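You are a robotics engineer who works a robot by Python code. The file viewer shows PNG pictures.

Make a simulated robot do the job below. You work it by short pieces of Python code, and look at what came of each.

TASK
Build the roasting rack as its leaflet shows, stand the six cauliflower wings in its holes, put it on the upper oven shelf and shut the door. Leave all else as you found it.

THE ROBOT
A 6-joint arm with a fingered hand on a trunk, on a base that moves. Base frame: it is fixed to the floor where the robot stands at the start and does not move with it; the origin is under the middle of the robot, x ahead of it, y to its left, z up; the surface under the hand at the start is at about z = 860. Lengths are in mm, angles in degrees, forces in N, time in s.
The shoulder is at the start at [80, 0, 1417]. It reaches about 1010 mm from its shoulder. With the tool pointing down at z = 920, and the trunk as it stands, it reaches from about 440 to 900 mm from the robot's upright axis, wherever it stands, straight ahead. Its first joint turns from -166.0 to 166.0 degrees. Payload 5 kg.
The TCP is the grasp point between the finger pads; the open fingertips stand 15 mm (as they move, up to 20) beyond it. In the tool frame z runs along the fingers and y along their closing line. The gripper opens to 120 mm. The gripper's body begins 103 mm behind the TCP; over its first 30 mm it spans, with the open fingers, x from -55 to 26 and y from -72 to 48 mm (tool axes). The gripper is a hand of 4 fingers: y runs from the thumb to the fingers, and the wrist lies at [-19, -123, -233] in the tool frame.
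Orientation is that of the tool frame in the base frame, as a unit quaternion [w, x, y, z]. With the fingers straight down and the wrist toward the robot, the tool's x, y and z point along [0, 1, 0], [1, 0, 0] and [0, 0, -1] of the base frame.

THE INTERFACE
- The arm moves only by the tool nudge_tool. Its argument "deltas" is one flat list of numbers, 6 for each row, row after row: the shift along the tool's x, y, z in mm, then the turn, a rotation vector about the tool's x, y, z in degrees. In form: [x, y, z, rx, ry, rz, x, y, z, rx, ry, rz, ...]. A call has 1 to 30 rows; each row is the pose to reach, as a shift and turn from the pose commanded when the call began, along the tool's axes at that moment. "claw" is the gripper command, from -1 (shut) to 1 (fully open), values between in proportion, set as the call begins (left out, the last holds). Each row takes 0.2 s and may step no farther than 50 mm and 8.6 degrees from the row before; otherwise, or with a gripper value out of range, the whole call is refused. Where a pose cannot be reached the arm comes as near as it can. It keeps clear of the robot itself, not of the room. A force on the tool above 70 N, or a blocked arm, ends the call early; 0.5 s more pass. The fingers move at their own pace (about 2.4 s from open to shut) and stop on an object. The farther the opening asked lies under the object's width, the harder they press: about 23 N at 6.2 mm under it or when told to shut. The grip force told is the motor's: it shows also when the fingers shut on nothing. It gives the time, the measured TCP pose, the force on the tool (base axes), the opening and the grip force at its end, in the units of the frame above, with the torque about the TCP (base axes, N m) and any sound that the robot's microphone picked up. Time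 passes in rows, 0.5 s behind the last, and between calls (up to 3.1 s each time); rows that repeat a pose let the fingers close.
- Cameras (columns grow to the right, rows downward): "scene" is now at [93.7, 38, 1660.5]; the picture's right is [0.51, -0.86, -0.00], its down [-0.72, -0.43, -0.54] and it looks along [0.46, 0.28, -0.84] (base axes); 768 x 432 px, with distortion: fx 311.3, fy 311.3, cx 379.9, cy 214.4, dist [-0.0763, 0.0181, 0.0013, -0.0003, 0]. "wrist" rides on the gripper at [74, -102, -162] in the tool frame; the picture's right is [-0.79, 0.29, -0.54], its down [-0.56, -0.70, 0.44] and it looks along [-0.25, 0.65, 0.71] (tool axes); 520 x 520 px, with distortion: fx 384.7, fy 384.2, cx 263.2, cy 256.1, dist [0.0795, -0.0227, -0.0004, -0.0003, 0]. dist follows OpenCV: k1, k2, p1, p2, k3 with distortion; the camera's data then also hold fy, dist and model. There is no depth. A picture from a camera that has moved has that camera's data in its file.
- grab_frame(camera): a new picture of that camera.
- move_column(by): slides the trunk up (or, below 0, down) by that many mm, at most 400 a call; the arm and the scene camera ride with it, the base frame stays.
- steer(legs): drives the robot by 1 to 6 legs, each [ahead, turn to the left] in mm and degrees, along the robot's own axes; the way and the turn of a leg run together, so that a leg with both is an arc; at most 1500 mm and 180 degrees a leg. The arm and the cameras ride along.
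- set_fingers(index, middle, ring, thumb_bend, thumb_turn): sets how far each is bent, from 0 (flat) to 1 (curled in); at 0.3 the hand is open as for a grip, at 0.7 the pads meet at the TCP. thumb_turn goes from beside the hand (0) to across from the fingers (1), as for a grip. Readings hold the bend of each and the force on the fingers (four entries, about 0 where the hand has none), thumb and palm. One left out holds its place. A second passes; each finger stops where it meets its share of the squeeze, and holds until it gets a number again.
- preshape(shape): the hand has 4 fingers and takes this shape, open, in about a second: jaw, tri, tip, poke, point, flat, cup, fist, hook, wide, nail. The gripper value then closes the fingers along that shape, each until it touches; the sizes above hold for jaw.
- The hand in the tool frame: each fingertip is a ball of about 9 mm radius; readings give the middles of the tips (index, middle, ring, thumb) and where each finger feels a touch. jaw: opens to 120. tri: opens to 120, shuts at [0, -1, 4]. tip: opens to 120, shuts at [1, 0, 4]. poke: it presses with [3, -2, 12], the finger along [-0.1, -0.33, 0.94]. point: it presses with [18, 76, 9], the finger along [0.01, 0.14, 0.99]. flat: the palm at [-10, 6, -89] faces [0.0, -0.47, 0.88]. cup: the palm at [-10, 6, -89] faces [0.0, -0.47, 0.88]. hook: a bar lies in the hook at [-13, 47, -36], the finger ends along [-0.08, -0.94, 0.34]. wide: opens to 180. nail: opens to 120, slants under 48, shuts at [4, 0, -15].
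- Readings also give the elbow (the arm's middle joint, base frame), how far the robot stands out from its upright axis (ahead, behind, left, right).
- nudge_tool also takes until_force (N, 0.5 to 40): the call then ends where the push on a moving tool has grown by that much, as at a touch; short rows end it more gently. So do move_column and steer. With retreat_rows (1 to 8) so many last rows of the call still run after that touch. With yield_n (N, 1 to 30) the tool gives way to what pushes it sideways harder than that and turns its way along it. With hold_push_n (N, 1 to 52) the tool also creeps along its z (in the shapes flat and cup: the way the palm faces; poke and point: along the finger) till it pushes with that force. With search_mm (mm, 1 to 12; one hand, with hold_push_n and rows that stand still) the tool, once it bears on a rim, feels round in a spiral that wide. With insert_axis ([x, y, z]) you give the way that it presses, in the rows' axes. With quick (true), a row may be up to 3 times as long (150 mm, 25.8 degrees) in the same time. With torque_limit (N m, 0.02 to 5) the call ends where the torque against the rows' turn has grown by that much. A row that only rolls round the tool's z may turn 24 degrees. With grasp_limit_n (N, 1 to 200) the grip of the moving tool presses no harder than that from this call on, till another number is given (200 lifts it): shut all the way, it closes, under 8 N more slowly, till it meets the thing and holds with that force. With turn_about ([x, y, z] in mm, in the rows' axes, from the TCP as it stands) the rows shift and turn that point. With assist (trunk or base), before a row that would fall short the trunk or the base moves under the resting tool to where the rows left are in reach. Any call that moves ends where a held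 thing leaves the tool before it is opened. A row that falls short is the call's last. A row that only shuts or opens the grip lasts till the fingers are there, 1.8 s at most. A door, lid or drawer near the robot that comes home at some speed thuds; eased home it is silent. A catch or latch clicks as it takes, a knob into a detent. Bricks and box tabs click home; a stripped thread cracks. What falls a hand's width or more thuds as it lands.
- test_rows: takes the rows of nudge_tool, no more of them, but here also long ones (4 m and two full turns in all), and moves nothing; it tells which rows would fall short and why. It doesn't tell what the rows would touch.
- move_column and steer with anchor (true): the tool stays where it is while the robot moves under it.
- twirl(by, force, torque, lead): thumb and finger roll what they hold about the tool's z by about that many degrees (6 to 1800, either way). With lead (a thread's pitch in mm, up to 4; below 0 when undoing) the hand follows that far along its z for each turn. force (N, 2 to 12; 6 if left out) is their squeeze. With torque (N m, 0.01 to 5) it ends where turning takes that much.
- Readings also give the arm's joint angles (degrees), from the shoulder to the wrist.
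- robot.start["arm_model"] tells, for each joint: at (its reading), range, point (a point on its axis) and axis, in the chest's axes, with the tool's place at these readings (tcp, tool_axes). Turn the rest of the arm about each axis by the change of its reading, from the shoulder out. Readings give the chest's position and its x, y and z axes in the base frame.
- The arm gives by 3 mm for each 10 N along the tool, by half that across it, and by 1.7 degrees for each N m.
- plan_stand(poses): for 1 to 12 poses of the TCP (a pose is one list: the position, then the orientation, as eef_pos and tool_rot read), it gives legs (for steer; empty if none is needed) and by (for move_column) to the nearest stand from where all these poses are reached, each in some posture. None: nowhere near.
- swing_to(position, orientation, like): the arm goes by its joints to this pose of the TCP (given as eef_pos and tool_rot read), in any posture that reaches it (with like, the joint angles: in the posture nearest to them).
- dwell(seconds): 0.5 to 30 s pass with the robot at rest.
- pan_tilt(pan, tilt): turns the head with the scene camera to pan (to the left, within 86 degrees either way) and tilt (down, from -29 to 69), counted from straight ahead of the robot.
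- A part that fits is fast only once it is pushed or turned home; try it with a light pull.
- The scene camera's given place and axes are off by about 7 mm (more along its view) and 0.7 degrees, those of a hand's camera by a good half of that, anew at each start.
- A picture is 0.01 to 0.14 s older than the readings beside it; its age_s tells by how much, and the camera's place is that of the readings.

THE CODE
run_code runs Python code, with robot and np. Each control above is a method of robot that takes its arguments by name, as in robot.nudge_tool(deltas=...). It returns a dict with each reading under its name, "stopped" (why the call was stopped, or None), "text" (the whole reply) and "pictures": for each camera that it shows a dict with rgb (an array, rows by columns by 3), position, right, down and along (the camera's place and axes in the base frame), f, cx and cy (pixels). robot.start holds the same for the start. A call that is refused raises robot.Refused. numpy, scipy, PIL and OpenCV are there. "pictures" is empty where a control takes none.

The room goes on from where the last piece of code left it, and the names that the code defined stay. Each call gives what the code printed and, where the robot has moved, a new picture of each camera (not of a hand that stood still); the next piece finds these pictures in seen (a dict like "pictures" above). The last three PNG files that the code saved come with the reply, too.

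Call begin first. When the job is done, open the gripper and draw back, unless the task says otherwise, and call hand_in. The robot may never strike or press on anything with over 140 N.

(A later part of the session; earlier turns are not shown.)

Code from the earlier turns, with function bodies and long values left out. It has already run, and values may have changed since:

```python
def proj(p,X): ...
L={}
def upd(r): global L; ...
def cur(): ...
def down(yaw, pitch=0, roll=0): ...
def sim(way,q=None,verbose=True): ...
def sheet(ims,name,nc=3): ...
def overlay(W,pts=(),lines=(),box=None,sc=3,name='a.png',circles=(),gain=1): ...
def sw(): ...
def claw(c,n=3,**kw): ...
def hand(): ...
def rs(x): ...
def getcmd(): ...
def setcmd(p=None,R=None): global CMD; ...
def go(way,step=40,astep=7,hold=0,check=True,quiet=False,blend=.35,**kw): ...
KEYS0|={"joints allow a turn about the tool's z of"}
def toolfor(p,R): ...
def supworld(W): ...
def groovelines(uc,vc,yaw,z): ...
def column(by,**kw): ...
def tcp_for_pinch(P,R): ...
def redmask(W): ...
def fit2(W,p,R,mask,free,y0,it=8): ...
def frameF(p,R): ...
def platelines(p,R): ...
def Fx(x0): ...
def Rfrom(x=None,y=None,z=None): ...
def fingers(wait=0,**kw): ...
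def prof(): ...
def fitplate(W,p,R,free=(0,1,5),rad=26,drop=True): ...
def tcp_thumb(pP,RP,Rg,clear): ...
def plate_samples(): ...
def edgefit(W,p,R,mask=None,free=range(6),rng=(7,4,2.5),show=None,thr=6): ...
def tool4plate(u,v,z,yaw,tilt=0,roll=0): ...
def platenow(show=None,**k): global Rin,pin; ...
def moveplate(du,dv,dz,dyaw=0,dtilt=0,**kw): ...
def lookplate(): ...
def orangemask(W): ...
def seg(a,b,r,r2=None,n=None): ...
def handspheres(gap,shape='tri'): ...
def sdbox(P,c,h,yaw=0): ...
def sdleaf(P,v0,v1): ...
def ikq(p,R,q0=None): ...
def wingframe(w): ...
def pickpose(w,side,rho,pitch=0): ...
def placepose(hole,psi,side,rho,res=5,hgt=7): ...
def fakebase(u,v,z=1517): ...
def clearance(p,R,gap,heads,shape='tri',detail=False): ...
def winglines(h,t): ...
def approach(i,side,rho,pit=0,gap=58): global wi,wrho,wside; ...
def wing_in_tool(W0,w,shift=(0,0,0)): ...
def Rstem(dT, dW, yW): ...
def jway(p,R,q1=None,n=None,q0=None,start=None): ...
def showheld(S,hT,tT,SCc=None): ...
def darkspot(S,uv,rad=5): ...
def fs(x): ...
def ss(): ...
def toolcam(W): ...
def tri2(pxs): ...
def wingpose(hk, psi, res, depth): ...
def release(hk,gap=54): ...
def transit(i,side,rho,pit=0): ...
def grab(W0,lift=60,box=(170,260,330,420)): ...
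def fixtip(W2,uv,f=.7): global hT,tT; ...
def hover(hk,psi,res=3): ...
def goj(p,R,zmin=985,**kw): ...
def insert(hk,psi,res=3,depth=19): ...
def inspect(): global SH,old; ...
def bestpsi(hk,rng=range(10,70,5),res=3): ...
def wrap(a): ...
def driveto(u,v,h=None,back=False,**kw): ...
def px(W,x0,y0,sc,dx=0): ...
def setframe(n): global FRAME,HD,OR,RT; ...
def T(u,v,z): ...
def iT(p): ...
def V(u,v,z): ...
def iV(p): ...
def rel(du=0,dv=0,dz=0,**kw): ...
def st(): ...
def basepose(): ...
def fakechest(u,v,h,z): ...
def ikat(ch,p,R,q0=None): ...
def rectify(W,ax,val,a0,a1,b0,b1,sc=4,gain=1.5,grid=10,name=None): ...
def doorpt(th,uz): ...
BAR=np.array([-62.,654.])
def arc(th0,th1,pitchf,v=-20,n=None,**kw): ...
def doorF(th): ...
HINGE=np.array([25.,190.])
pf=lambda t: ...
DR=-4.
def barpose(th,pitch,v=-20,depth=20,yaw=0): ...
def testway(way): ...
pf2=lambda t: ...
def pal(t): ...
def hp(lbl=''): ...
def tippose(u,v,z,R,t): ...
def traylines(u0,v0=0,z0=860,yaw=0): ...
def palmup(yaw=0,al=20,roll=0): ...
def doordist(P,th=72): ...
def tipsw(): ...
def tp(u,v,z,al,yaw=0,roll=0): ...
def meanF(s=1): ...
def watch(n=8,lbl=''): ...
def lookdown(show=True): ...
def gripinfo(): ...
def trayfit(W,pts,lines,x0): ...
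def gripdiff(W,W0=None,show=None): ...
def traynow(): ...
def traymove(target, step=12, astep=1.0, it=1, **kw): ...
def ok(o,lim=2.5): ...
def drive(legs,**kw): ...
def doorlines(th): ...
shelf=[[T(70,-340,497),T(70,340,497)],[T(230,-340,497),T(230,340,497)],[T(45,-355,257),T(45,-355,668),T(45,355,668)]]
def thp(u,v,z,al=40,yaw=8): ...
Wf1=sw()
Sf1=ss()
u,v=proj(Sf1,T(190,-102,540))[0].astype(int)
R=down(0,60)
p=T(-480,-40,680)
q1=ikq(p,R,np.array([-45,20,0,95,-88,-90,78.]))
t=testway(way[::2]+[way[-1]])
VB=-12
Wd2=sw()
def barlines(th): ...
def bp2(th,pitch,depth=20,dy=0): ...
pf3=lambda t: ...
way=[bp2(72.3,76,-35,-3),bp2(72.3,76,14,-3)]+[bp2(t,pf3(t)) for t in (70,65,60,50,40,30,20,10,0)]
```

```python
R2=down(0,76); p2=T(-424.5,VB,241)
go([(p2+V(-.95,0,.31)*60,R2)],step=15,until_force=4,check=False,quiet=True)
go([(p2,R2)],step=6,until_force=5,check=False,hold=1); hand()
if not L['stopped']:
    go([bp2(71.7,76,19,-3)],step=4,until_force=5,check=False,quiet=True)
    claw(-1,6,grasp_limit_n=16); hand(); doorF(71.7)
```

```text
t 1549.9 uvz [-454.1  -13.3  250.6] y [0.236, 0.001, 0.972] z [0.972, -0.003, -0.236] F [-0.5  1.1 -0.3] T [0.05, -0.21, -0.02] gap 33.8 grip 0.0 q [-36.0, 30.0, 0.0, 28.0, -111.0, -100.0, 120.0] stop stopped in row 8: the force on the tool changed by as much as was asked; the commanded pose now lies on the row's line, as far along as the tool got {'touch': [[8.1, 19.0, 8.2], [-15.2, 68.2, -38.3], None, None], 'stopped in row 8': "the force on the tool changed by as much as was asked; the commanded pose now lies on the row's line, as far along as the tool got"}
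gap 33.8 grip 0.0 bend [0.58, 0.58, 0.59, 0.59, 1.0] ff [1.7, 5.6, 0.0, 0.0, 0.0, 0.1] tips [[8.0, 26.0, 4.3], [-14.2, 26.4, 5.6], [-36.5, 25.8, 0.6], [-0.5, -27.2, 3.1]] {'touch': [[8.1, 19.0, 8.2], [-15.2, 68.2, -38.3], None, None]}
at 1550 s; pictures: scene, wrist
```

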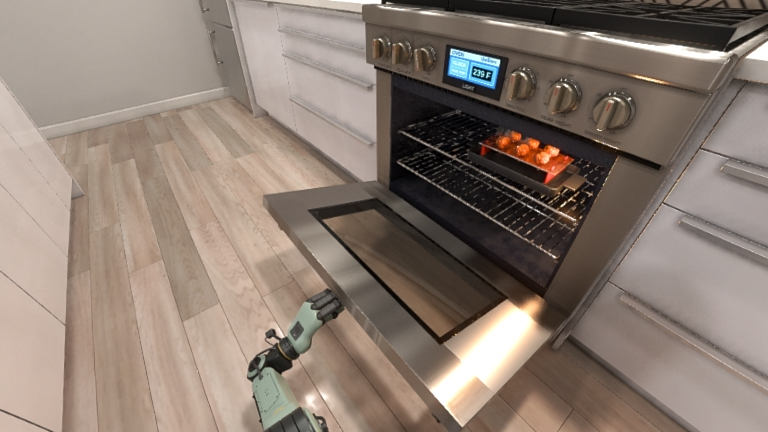

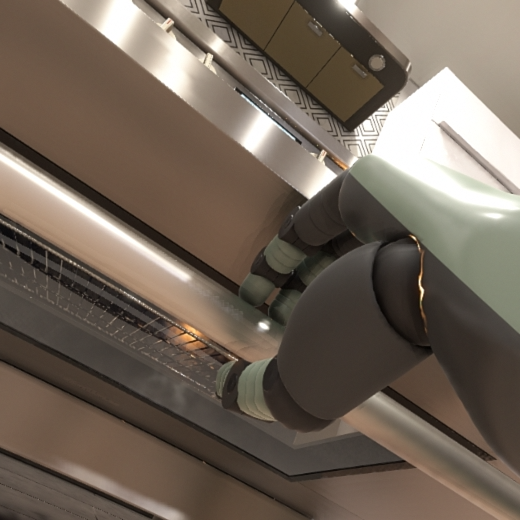

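```python
R3=down(0,79); p=cur()[0]
way=[(p+V(0,0,.5),R3),(p+V(.95,0,-.31)*31+V(0,0,1),R3)]
t=testway(way); print(t[:150].split('\n')[0])
if 'every row' in t:
    go(way[:1],astep=1,until_force=8,check=False,hold=1); hand()
    go(way[1:],step=4,until_force=9,check=False,hold=1); hand()
```

```text
would fall short: row 2 (row 2: the arm is stretched; short by 31.0 mm and 0.0 degrees; no clear posture reaches the last pose from here; it does with
at 1550 s; pictures: scene, wrist
```

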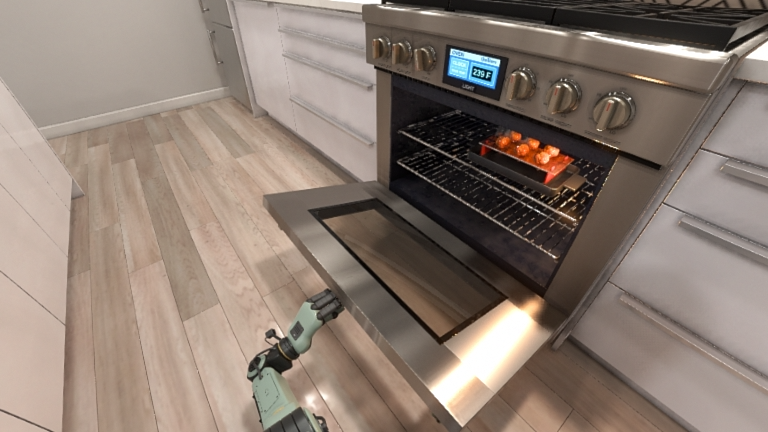

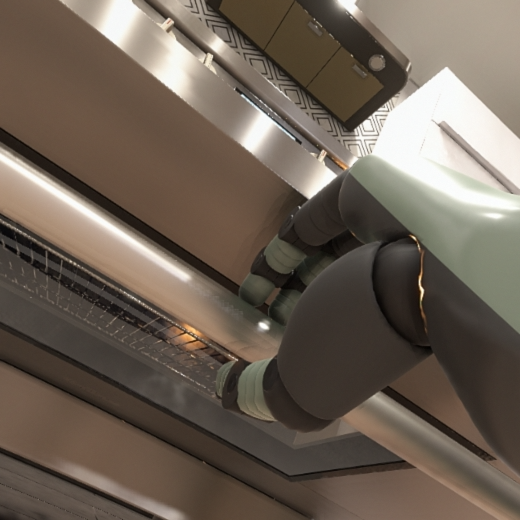

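```python
setcmd()
way=[bp2(t,76,-16,dy) for t,dy in ((70,-5),(68,-3),(66,-1),(64,1),(62,2))]
print(testway(way+[bp2(62,76,19,0)]).split('\n')[0])
go(way,step=8,until_force=12,check=False,hold=1); hand(); doorF(62)
if not L['stopped']:
    go([bp2(62.5,76,-16,0)],step=4,check=False,quiet=True,claw=37/60-1,hold=3)
    go([bp2(62.5,76,19,0)],step=5,until_force=7,check=False,hold=1); hand()
```

```text
every row is in reach
t 1553.8 uvz [-436.1  -11.9  335.6] y [0.239, -0.006, 0.971] z [0.971, -0.006, -0.239] F [-1.7  0.1 -2.7] T [0.04, -0.22, -0.04] gap 34.0 grip 0.1 q [-34.0, 21.0, 0.0, 60.0, -113.0, -90.0, 100.0] stop None {'touch': [None, [-14.1, 65.9, -30.1], None, None]}
gap 34.0 grip 0.1 bend [0.6, 0.58, 0.59, 0.59, 1.0] ff [0.1, 3.8, 0.0, 0.0, 0.0, 0.0] tips [[7.5, 24.6, 4.0], [-14.2, 26.4, 5.6], [-36.5, 25.8, 0.6], [-0.5, -27.2, 3.1]] {'touch': [None, [-14.1, 65.9, -30.1], None, None]}
th 62 radial 0.8 tang(open+) 3.1 side 0.1 ff [0.1, 3.8, 0.0, 0.0, 0.0, 0.0] stop None
t 1556.8 uvz [-405.7  -12.1  319.4] y [0.24, -0.001, 0.971] z [0.971, 0.003, -0.24] F [-3.8 -0.4 -3.9] T [0.08, -0.39, -0.09] gap 36.9 grip 0.1 q [-30.0, 22.0, 0.0, 56.0, -114.0, -88.0, 104.0] stop None {'touch': [None, [-14.1, 67.6, -37.0], None, None]}
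gap 36.9 grip 0.1 bend [0.58, 0.58, 0.58, 0.57, 1.0] ff [0.0, 5.9, 0.0, 0.0, 0.0, 0.0] tips [[8.0, 26.1, 4.8], [-13.9, 26.2, 4.3], [-36.4, 28.0, 0.1], [-0.4, -29.0, 2.8]] {'touch': [None, [-14.1, 67.6, -37.0], None, None]}
at 1557 s; pictures: scene, wrist
```

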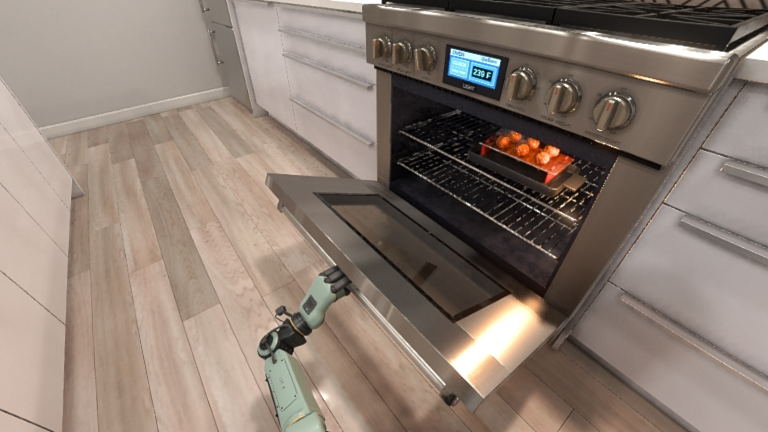

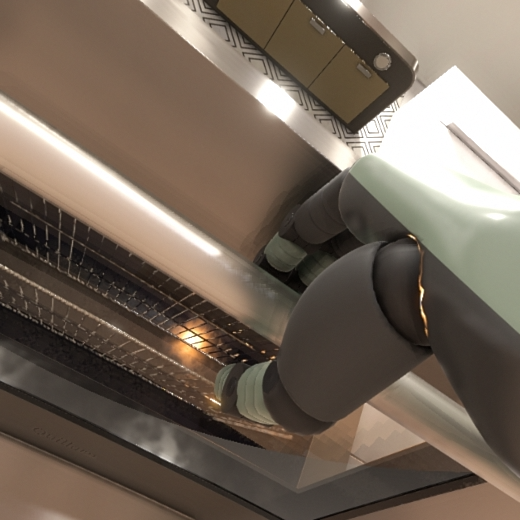

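```python
claw(-1,7,grasp_limit_n=20); hand(); doorF(62.5)
pf4=lambda t:45+t*.496
th=62.5
for t1 in (52,40,28,18,10):
    n=int((th-t1)/1.5)
    go([bp2(t,pf4(t)) for t in np.linspace(th,t1,n+1)[1:]],until_force=18,hold=2,quiet=True); th=t1; fr,ft=doorF(th)
    if L['stopped'] or abs(fr)>15: break
st()
```

```text
gap 3.3 grip 20.2 bend [0.7, 0.72, 0.71, 0.73, 1.0] ff [13.5, 1.5, 4.1, 0.1, 20.9, 0.1] tips [[7.7, 9.9, 3.3], [-13.2, 0.6, 2.2], [-36.1, 5.8, 0.2], [0.1, -6.7, 2.3]] {'touch': [[10.6, 16.9, -19.6], [-13.9, 15.3, -16.7], [-37.8, 15.0, -18.5], [0.8, -10.7, -21.7]]}
th 62.5 radial -1.4 tang(open+) 0.0 side 0.1 ff [13.5, 1.5, 4.1, 0.1, 20.9, 0.1] stop None
th 52 radial -1.7 tang(open+) 4.6 side -2.2 ff [12.0, 0.6, 2.2, 0.0, 17.7, 0.1] stop None
th 40 radial -5.7 tang(open+) 5.4 side -2.2 ff [10.6, 0.7, 1.3, 0.1, 15.8, 0.0] stop None
th 28 radial -8.5 tang(open+) 4.0 side -2.6 ff [8.9, 0.0, 1.6, 0.0, 14.8, 0.0] stop None
th 18 radial -9.8 tang(open+) 3.9 side -2.0 ff [8.8, 0.1, 0.9, 0.1, 15.4, 0.1] stop None
th 10 radial -11.2 tang(open+) 4.3 side -3.8 ff [10.5, 0.0, 0.1, 0.0, 16.9, 0.0] stop None
t 1579.7 uvz [-122.9  -11.2  615.1] y [0.646, -0.002, 0.763] z [0.763, 0.001, -0.646] F [ -0.1  -3.8 -12. ] T [0.01, -0.06, -0.02] gap 2.7 grip 20.1 q [-4.0, 48.0, 0.0, 82.0, -64.0, -66.0, 44.0] stop None {'touch': [[10.2, 14.6, -22.4], None, None, [0.9, -11.0, -23.6]]}
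at 1580 s; pictures: scene, wrist
```

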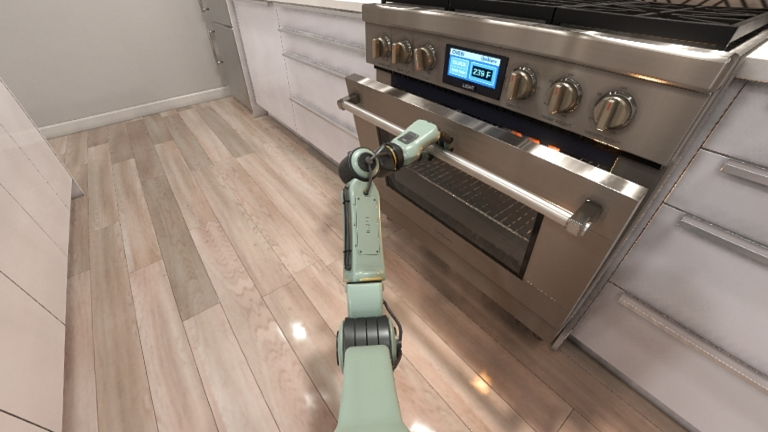

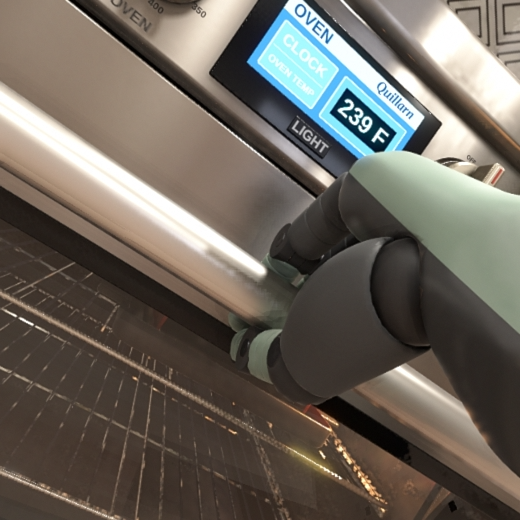

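```python
def bp3(t):
    p,R=bp2(t,pf4(max(t,0)));return p+V(0,0,-3),R
for t in (6,3,1.5,.5,-.3,-1):
    go([bp3(t)],step=3,until_force=14,hold=2,quiet=True); print(iT(cur()[0]),{k:v for k,v in L.items() if k not in KEYS0 and k!='touch'}); fr,ft=doorF(t)
    if L['stopped'] or ft>9: break
hand()
```

```text
[-92.  -12.2 623.6] {}
th 6 radial -8.8 tang(open+) 2.1 side -2.3 ff [11.7, 0.1, 0.3, 0.0, 16.4, 0.1] stop None
[-67.7 -12.2 628.6] {}
th 3 radial -9.1 tang(open+) -4.0 side -1.6 ff [12.6, 0.3, 1.3, 0.1, 13.7, 0.0] stop None
[-54.8 -12.7 630. ] {}
th 1.5 radial -9.1 tang(open+) -7.5 side -0.5 ff [14.6, 1.0, 2.0, 0.0, 12.8, 0.0] stop None
[-46.4 -13.2 632. ] {'heard': 'click'}
th 0.5 radial -10.9 tang(open+) -1.9 side -2.3 ff [11.6, 1.4, 1.6, 0.1, 14.6, 0.2] stop None
[-43.5 -11.5 634. ] {}
th -0.3 radial -10.5 tang(open+) 2.6 side -2.5 ff [9.3, 0.1, 1.4, 0.0, 15.5, 0.1] stop None
[-40.  -11.  633.9] {}
th -1 radial -10.5 tang(open+) 11.6 side -4.1 ff [4.8, 0.1, 0.1, 0.0, 18.8, 0.0] stop None
gap 2.4 grip 19.9 bend [0.72, 0.73, 0.71, 0.68, 1.0] ff [4.8, 0.1, 0.1, 0.0, 18.8, 0.0] tips [[6.4, 6.0, 2.1], [-14.2, -0.8, 1.4], [-34.5, 5.1, -1.6], [-0.2, -9.3, 2.0]] {'touch': [[9.4, 13.8, -24.3], None, None, [1.9, -13.0, -24.1]]}
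at 1590 s; pictures: scene, wrist
```

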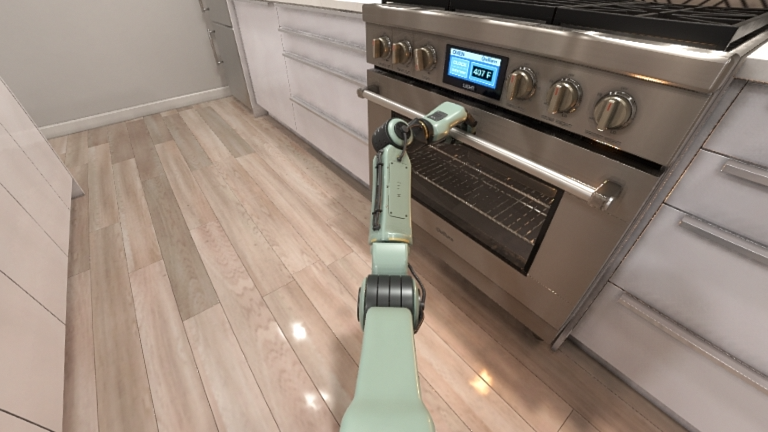

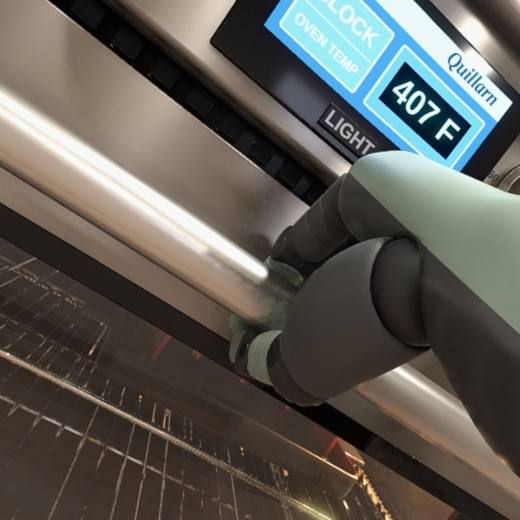

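```python
p,R=barpose(0,45,v=VB,depth=20)
go([(p,R)],step=3,quiet=True); claw(50/60-1,6,grasp_limit_n=200); hand()
go([(p-R[:,2]*65,R)],step=8,until_force=5); hand()
if not L['stopped']:
    go([(T(-220,VB,660),R)],step=25,quiet=True)
    go([(T(-200,-60,590),down(0,52))],hold=1)
Wz=sw()
sheet([overlay(Wz,sc=1.7,name=None,gain=1.7,lines=[[T(-62,-300,668),T(-62,300,668)],[T(-62,-300,640),T(-62,300,640)],[T(0,-450,712),T(0,450,712)]])],'a.png',1)
```

```text
gap 50.4 grip 0.0 bend [0.53, 0.54, 0.54, 0.53, 1.0] ff [0.1, 0.1, 0.0, 0.0, 0.0, 0.0] tips [[7.4, 34.1, 5.5], [-14.5, 33.7, 3.5], [-35.2, 33.4, 0.2], [0.4, -36.6, 3.8]] {}
t 1598.1 uvz [-91.3 -12.4 683.4] y [0.71, -0.003, 0.704] z [0.704, 0.003, -0.71] F [ 0.4 -0.6 -0.3] T [-0.01, 0.0, -0.01] gap 50.4 grip 0.0 q [-1.0, 58.0, 0.0, 76.0, -56.0, -71.0, 37.0] stop None 
gap 50.4 grip 0.0 bend [0.53, 0.54, 0.54, 0.53, 1.0] ff [0.1, 0.0, 0.0, 0.0, 0.1, 0.0] tips [[7.4, 34.1, 5.5], [-14.5, 33.7, 3.5], [-35.2, 33.4, 0.2], [0.4, -36.6, 3.8]] {}
t 1600.7 uvz [-198.9  -59.   588.5] y [0.618, 0.0, 0.786] z [0.786, 0.002, -0.618] F [-0.4 -0.4 -0.1] T [0.0, 0.03, 0.0] gap 50.4 grip 0.1 q [-8.0, 35.0, 0.0, 101.0, -66.0, -70.0, 40.0] stop None
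at 1601 s; pictures: scene, wrist, a.png
```

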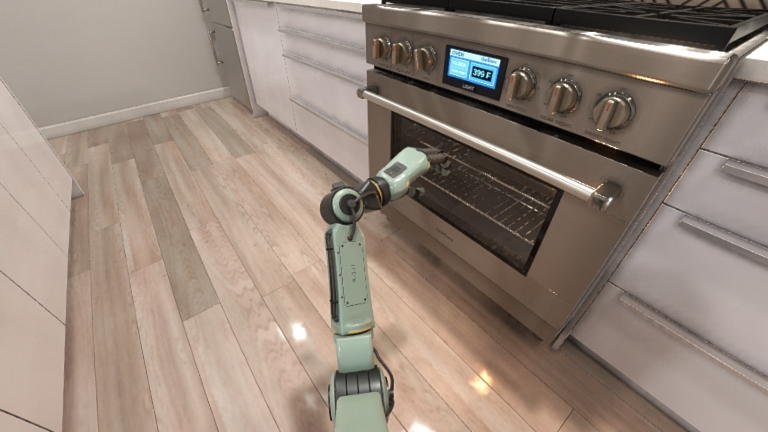

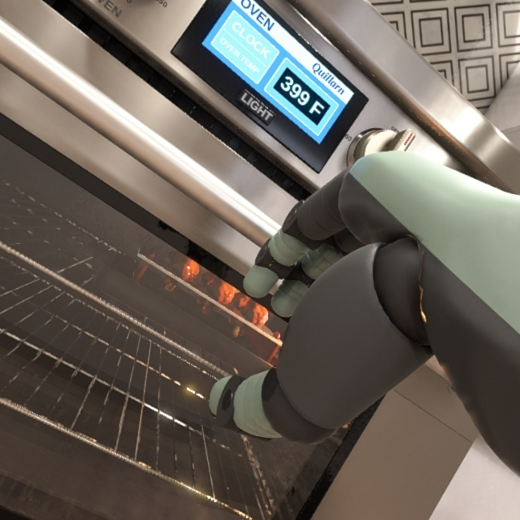

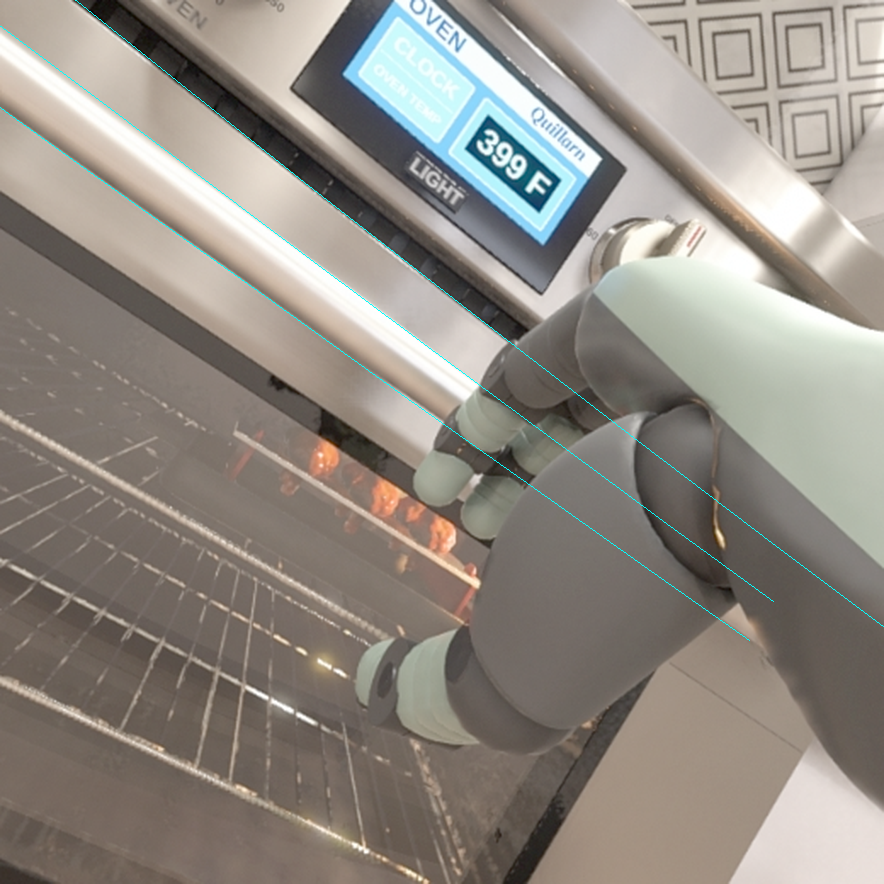

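```python
go([(T(-170,-190,545),down(0,55))],hold=1)
Wz=sw(); u,v=proj(Wz,T(150,-104,550))[0].astype(int)
overlay(Wz,box=(max(u-130,0),v-100,u+130,v+100),sc=4.5,gain=1.6,name='a.png')
go([(T(-330,-150,640),down(10,45))],quiet=True)
claw(1,8)
column(350)
upd(robot.pan_tilt(pan=-15,tilt=40)); st(); hand()
```

```text
t 1602.0 uvz [-168.  -190.6  544. ] y [0.575, 0.001, 0.818] z [0.818, 0.002, -0.575] F [-0.2 -0.3 -0.6] T [0.0, 0.02, -0.01] gap 50.4 grip 0.0 q [4.0, 20.0, 0.0, 115.0, -58.0, -60.0, 36.0] stop None 
chest z 1080.6 None
t 1616.0 uvz [-329.9 -149.8  989.6] y [0.696, 0.12, 0.708] z [0.698, 0.119, -0.706] F [-0.3 -1.  -0.2] T [-0.03, -0.01, 0.01] gap 115.2 grip 0.0 q [-13.0, 30.0, 0.0, 136.0, -54.0, -90.0, 12.0] stop None 
gap 115.2 grip 0.0 bend [0.3, 0.3, 0.3, 0.33, 0.97] ff [0.0, 0.1, 0.0, 0.1, 0.1, 0.1] tips [[9.0, 68.1, 3.5], [-14.2, 68.6, 5.1], [-35.8, 69.9, 0.2], [0.0, -70.2, 1.7]] {}
at 1616 s; pictures: scene, wrist, a.png
```

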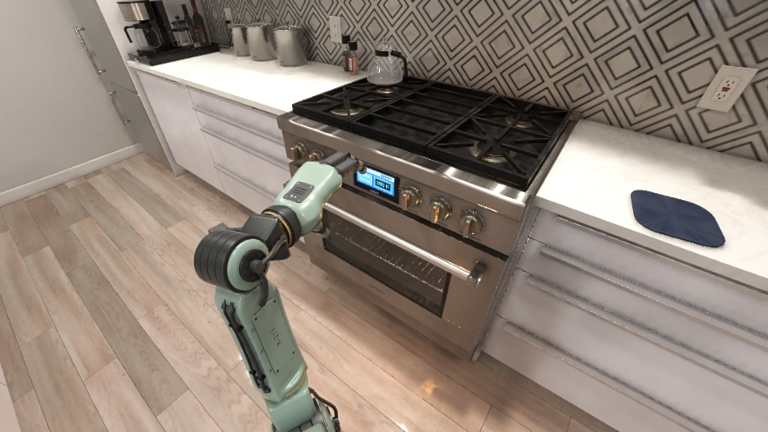

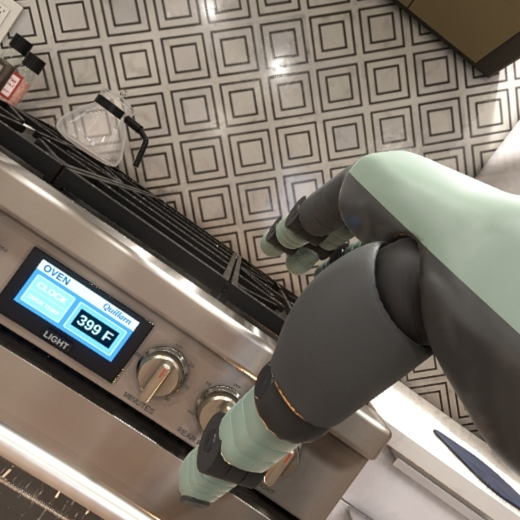

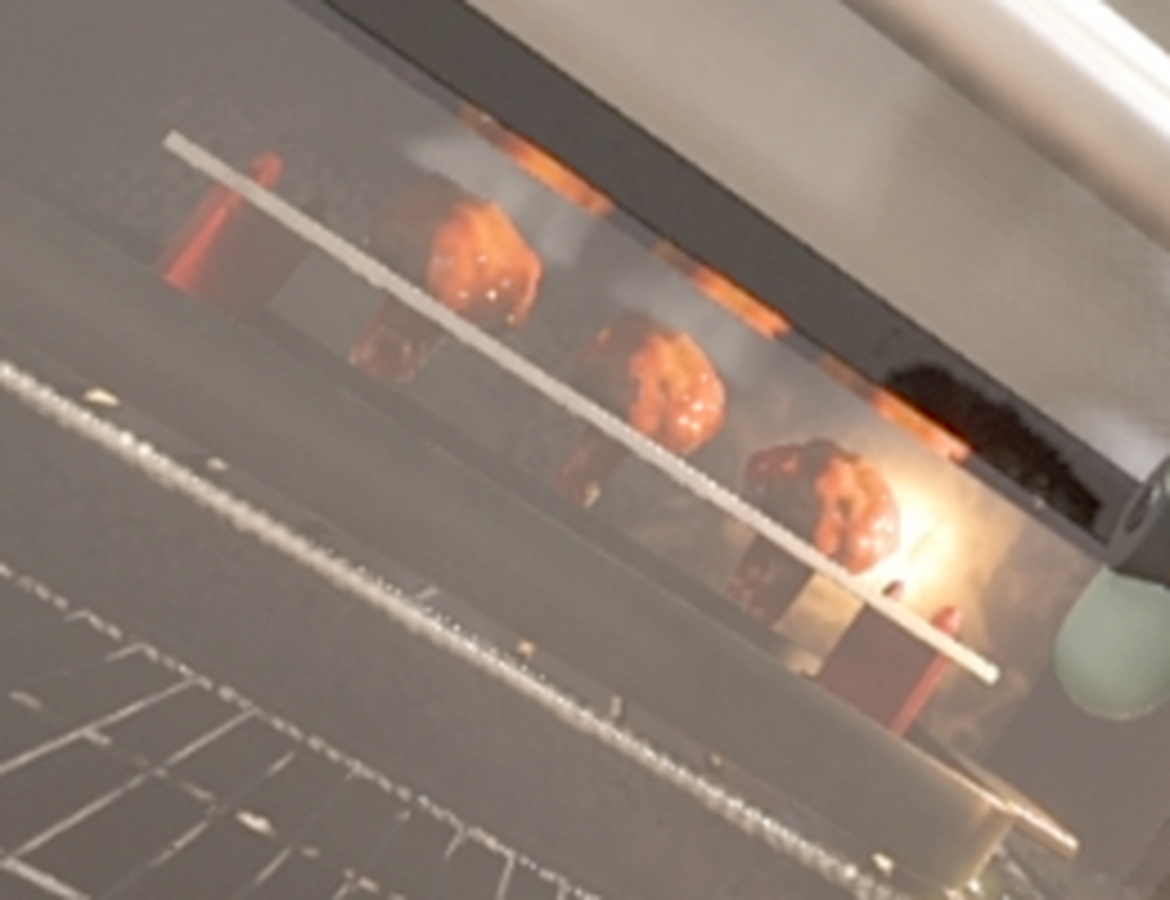

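Request:
hand_in()

```text
Handed in.
```

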